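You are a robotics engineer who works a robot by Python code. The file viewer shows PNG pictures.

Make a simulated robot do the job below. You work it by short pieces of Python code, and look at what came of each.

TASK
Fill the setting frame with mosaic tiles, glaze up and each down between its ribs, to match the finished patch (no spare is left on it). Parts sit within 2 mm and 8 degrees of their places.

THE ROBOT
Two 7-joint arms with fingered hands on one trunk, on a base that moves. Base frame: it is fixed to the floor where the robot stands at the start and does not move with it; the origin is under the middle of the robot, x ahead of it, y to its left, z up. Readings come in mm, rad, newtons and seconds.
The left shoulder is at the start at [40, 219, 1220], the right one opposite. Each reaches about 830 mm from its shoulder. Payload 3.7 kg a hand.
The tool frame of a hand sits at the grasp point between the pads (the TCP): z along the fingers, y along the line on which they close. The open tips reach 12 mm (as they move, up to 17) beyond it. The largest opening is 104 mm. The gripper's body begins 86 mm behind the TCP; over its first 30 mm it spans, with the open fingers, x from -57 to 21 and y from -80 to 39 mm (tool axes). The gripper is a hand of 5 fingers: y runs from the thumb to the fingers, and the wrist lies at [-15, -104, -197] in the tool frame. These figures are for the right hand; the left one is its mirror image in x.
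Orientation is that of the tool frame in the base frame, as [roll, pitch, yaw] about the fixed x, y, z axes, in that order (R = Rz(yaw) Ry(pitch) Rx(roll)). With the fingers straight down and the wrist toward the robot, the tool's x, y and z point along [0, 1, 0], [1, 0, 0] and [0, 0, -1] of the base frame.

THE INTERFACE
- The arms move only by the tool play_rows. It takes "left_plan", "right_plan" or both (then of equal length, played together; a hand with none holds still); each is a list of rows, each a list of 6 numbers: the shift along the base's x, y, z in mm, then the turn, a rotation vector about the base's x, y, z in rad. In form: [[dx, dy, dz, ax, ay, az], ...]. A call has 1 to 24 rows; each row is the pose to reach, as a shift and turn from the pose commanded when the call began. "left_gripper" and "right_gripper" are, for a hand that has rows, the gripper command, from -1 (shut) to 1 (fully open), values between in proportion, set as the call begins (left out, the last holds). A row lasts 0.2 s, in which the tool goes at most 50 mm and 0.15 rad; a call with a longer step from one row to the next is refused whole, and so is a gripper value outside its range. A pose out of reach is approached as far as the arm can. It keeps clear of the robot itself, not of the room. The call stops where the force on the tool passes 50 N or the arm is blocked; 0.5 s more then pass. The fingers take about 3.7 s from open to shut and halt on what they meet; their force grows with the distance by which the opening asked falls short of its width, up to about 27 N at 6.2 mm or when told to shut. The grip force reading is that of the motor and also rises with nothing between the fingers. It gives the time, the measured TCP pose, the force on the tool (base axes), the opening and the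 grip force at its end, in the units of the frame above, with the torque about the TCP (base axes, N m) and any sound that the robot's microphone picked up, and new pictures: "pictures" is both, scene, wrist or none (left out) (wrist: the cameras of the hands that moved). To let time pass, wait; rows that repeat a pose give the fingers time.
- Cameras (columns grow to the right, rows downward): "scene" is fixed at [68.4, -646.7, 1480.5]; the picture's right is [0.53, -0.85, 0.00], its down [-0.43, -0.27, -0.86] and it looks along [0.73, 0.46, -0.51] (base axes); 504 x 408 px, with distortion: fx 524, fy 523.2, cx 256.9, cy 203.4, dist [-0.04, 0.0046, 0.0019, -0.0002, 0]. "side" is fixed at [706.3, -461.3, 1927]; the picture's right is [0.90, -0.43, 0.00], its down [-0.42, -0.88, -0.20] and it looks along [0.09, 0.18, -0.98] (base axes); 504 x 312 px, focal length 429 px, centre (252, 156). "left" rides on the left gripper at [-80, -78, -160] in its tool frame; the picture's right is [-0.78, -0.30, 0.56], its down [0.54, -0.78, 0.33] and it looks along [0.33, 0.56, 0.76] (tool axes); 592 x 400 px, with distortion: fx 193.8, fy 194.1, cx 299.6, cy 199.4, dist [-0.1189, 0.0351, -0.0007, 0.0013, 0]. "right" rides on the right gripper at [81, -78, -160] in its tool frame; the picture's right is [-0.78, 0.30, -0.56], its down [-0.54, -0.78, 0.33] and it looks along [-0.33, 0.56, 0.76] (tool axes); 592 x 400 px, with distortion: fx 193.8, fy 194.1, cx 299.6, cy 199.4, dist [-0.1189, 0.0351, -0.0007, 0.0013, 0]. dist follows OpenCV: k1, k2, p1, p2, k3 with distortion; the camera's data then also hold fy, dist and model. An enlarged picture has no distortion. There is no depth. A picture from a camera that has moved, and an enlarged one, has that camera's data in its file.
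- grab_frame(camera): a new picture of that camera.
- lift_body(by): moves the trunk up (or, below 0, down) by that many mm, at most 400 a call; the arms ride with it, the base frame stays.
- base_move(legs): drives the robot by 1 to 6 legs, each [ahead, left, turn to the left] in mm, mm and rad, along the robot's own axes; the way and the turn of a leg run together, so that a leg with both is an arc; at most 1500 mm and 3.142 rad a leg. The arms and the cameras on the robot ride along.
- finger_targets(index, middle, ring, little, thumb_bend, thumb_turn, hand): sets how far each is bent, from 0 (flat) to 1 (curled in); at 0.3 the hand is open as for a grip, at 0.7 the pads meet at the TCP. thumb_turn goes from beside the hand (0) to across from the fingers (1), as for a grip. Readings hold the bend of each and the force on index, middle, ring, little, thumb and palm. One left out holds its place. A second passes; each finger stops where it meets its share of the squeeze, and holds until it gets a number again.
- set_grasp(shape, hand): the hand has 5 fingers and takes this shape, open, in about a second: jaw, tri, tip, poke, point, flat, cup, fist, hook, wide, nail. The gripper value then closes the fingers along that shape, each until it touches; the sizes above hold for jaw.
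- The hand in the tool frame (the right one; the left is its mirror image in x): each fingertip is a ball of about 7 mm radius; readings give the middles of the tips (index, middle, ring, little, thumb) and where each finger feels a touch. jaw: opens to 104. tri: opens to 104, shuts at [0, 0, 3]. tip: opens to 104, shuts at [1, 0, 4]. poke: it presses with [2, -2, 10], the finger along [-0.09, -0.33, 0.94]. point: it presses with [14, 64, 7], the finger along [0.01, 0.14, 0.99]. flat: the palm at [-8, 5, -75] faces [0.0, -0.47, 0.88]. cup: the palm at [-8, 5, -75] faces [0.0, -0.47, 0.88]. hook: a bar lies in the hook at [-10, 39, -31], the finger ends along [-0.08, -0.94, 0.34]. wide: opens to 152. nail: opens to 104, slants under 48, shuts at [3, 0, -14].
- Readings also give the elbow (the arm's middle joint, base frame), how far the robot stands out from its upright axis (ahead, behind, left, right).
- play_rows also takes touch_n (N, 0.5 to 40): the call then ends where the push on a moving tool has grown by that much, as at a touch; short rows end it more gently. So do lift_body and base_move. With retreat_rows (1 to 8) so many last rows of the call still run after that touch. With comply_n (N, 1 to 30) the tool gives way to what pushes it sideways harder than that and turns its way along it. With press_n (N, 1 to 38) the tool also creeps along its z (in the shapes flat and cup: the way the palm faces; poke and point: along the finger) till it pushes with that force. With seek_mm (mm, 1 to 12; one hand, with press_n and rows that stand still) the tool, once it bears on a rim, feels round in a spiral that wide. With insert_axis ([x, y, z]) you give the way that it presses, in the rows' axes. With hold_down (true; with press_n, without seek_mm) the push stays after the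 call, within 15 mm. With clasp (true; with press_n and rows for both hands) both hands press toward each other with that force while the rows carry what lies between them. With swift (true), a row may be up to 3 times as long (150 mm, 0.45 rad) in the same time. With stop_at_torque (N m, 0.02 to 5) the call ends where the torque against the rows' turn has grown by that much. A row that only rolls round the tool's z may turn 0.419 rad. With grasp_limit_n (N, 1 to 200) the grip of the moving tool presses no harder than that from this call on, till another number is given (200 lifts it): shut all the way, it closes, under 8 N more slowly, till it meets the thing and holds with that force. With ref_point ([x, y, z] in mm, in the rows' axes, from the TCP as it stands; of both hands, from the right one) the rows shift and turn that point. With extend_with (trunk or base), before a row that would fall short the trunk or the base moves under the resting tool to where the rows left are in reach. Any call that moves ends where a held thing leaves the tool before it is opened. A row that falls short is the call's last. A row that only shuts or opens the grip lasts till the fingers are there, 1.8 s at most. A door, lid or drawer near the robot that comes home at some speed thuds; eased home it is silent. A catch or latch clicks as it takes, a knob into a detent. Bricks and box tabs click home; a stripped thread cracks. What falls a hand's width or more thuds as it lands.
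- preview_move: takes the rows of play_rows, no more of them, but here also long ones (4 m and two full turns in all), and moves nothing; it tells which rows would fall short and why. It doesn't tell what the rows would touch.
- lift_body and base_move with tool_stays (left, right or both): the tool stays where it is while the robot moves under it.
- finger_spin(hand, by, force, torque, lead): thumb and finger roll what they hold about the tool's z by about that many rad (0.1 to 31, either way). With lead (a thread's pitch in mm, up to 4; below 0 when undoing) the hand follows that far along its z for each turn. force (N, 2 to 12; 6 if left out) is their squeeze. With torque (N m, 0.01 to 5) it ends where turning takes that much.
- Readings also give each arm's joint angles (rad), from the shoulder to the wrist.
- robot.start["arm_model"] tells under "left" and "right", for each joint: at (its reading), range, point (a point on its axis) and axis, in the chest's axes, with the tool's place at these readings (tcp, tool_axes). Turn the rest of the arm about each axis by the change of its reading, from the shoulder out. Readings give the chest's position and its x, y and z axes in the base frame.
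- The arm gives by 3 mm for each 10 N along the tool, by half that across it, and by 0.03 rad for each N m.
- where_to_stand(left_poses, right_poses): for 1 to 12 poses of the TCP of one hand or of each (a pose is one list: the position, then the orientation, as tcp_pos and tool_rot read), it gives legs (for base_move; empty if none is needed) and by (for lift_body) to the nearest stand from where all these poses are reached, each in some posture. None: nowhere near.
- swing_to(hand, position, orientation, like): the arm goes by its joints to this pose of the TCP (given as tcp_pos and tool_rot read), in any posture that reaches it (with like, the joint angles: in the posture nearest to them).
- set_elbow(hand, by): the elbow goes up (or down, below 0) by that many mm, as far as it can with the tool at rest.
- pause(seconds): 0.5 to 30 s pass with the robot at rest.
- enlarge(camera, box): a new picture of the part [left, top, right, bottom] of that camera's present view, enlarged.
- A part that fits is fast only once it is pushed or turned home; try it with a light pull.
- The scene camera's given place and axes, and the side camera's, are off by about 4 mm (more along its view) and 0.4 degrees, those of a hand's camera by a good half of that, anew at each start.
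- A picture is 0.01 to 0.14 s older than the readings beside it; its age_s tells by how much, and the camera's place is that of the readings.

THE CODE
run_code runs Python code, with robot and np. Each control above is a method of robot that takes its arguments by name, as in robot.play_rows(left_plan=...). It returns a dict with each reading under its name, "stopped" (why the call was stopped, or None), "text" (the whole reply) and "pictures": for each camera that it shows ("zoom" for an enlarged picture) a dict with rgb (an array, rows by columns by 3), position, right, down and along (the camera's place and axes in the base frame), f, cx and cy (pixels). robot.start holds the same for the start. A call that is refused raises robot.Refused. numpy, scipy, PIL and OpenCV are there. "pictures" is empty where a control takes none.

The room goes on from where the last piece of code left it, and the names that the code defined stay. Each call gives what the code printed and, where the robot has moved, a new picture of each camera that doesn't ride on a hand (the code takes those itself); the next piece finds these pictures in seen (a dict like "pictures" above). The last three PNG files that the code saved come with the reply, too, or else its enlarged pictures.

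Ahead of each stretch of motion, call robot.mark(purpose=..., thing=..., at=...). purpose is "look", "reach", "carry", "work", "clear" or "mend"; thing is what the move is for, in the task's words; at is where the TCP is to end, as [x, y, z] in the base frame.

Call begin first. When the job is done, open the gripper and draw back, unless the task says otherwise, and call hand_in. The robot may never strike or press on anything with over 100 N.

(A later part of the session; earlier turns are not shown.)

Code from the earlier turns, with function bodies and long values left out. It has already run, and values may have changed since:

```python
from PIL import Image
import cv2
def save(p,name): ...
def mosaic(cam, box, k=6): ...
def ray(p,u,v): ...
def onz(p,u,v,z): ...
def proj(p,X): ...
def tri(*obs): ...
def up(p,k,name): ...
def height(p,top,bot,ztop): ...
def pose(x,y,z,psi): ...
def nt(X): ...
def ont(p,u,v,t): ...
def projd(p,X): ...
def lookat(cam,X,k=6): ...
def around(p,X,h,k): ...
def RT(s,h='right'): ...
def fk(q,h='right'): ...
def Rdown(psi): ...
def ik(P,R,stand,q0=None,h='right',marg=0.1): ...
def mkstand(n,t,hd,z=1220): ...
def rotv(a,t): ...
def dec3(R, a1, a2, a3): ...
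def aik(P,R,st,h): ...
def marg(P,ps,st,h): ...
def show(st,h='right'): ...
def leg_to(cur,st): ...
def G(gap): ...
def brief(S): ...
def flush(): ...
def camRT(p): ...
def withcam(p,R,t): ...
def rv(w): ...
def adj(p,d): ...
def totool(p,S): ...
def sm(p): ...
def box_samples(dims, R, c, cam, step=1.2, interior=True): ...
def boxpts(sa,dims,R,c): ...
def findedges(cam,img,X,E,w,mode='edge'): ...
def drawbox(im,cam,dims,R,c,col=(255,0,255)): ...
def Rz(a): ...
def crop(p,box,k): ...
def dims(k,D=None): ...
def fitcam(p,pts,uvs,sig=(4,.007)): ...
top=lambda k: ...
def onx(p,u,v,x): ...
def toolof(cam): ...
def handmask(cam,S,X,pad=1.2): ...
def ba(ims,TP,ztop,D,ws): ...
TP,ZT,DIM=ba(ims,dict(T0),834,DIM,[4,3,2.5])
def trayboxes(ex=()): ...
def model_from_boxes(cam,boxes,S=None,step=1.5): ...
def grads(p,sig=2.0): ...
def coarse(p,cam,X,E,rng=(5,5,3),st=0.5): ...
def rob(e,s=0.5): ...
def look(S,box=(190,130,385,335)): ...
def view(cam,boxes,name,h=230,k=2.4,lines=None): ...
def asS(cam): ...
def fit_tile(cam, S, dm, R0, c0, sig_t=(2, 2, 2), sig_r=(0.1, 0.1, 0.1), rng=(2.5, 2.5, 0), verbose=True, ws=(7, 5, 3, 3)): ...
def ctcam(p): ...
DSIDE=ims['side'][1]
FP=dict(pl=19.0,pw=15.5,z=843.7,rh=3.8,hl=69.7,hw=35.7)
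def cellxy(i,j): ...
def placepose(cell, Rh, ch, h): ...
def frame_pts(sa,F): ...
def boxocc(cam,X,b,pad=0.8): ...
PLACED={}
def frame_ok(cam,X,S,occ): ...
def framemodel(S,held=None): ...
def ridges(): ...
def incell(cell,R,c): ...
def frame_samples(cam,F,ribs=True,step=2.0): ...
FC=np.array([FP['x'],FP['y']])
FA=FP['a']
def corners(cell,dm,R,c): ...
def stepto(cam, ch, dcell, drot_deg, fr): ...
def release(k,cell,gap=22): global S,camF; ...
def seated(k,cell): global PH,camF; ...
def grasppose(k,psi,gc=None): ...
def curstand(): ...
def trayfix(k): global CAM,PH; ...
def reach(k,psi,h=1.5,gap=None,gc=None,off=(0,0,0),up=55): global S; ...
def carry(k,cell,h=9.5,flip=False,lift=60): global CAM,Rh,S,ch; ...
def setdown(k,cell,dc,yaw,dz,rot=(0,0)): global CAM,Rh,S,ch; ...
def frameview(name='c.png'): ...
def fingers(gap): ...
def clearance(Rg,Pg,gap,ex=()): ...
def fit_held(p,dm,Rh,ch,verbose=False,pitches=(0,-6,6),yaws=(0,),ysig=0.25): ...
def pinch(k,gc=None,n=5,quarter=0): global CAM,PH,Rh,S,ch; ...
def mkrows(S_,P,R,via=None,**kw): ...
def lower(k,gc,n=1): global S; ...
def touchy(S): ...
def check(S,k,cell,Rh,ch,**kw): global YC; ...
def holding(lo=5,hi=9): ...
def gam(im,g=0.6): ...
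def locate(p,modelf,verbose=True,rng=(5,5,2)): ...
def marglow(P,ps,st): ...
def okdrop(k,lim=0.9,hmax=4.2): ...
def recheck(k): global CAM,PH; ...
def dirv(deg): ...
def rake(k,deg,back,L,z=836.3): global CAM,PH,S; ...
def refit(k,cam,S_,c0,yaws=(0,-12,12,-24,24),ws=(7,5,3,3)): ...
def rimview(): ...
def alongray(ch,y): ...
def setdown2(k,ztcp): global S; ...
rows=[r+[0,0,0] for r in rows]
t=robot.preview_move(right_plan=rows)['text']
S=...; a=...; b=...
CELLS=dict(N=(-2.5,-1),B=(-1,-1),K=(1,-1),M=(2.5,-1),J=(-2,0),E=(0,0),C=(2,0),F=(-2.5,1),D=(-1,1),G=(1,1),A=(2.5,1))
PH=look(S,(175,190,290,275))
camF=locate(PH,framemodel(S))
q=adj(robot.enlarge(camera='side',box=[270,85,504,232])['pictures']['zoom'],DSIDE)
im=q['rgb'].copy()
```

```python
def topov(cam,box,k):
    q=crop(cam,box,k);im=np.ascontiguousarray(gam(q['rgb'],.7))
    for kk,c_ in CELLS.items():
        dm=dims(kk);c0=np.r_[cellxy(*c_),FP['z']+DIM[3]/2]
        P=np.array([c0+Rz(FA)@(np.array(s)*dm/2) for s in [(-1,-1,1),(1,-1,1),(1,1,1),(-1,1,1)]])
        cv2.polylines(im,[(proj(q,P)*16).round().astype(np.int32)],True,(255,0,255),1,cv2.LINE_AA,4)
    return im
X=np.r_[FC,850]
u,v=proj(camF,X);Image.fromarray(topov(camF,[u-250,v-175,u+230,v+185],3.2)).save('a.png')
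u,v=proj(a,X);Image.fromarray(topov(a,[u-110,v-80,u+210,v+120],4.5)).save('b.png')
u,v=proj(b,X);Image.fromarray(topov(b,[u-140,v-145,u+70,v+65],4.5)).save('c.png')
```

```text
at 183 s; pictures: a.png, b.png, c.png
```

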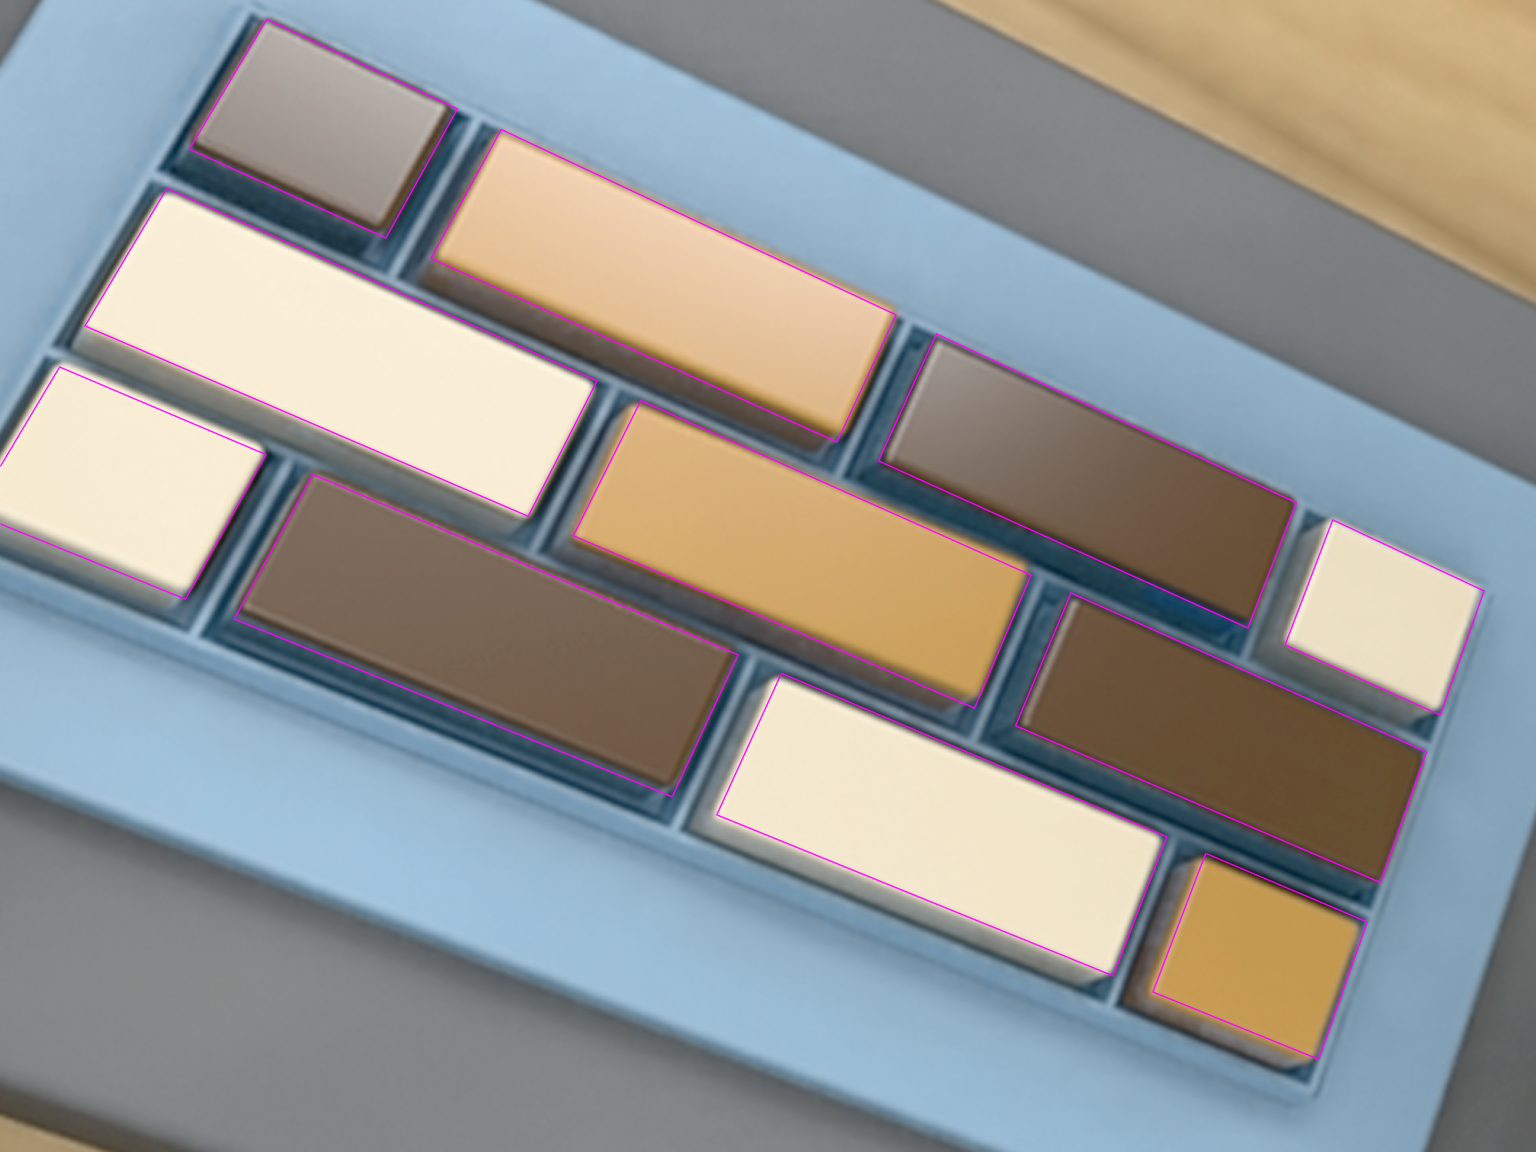

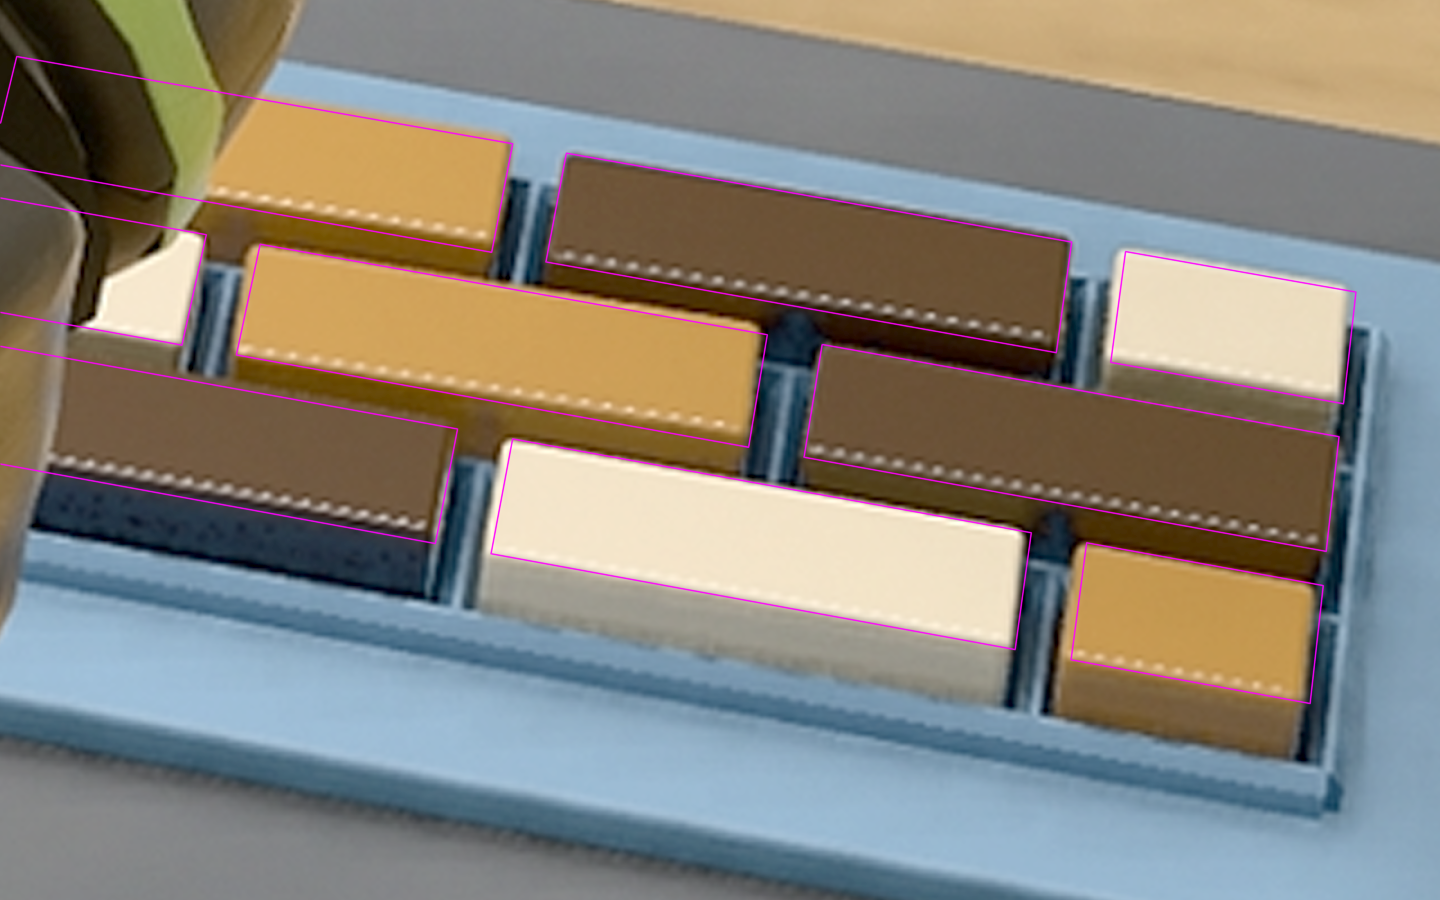

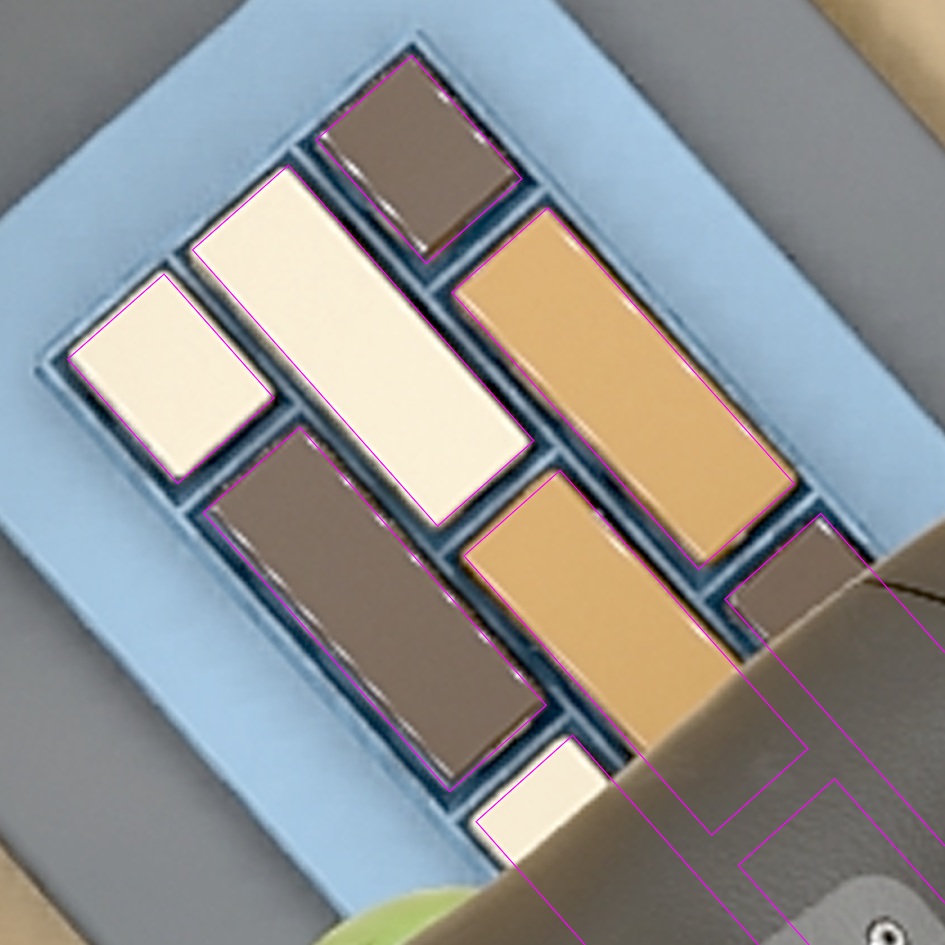

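Request:
hand_in()

```text
Handed in.
```

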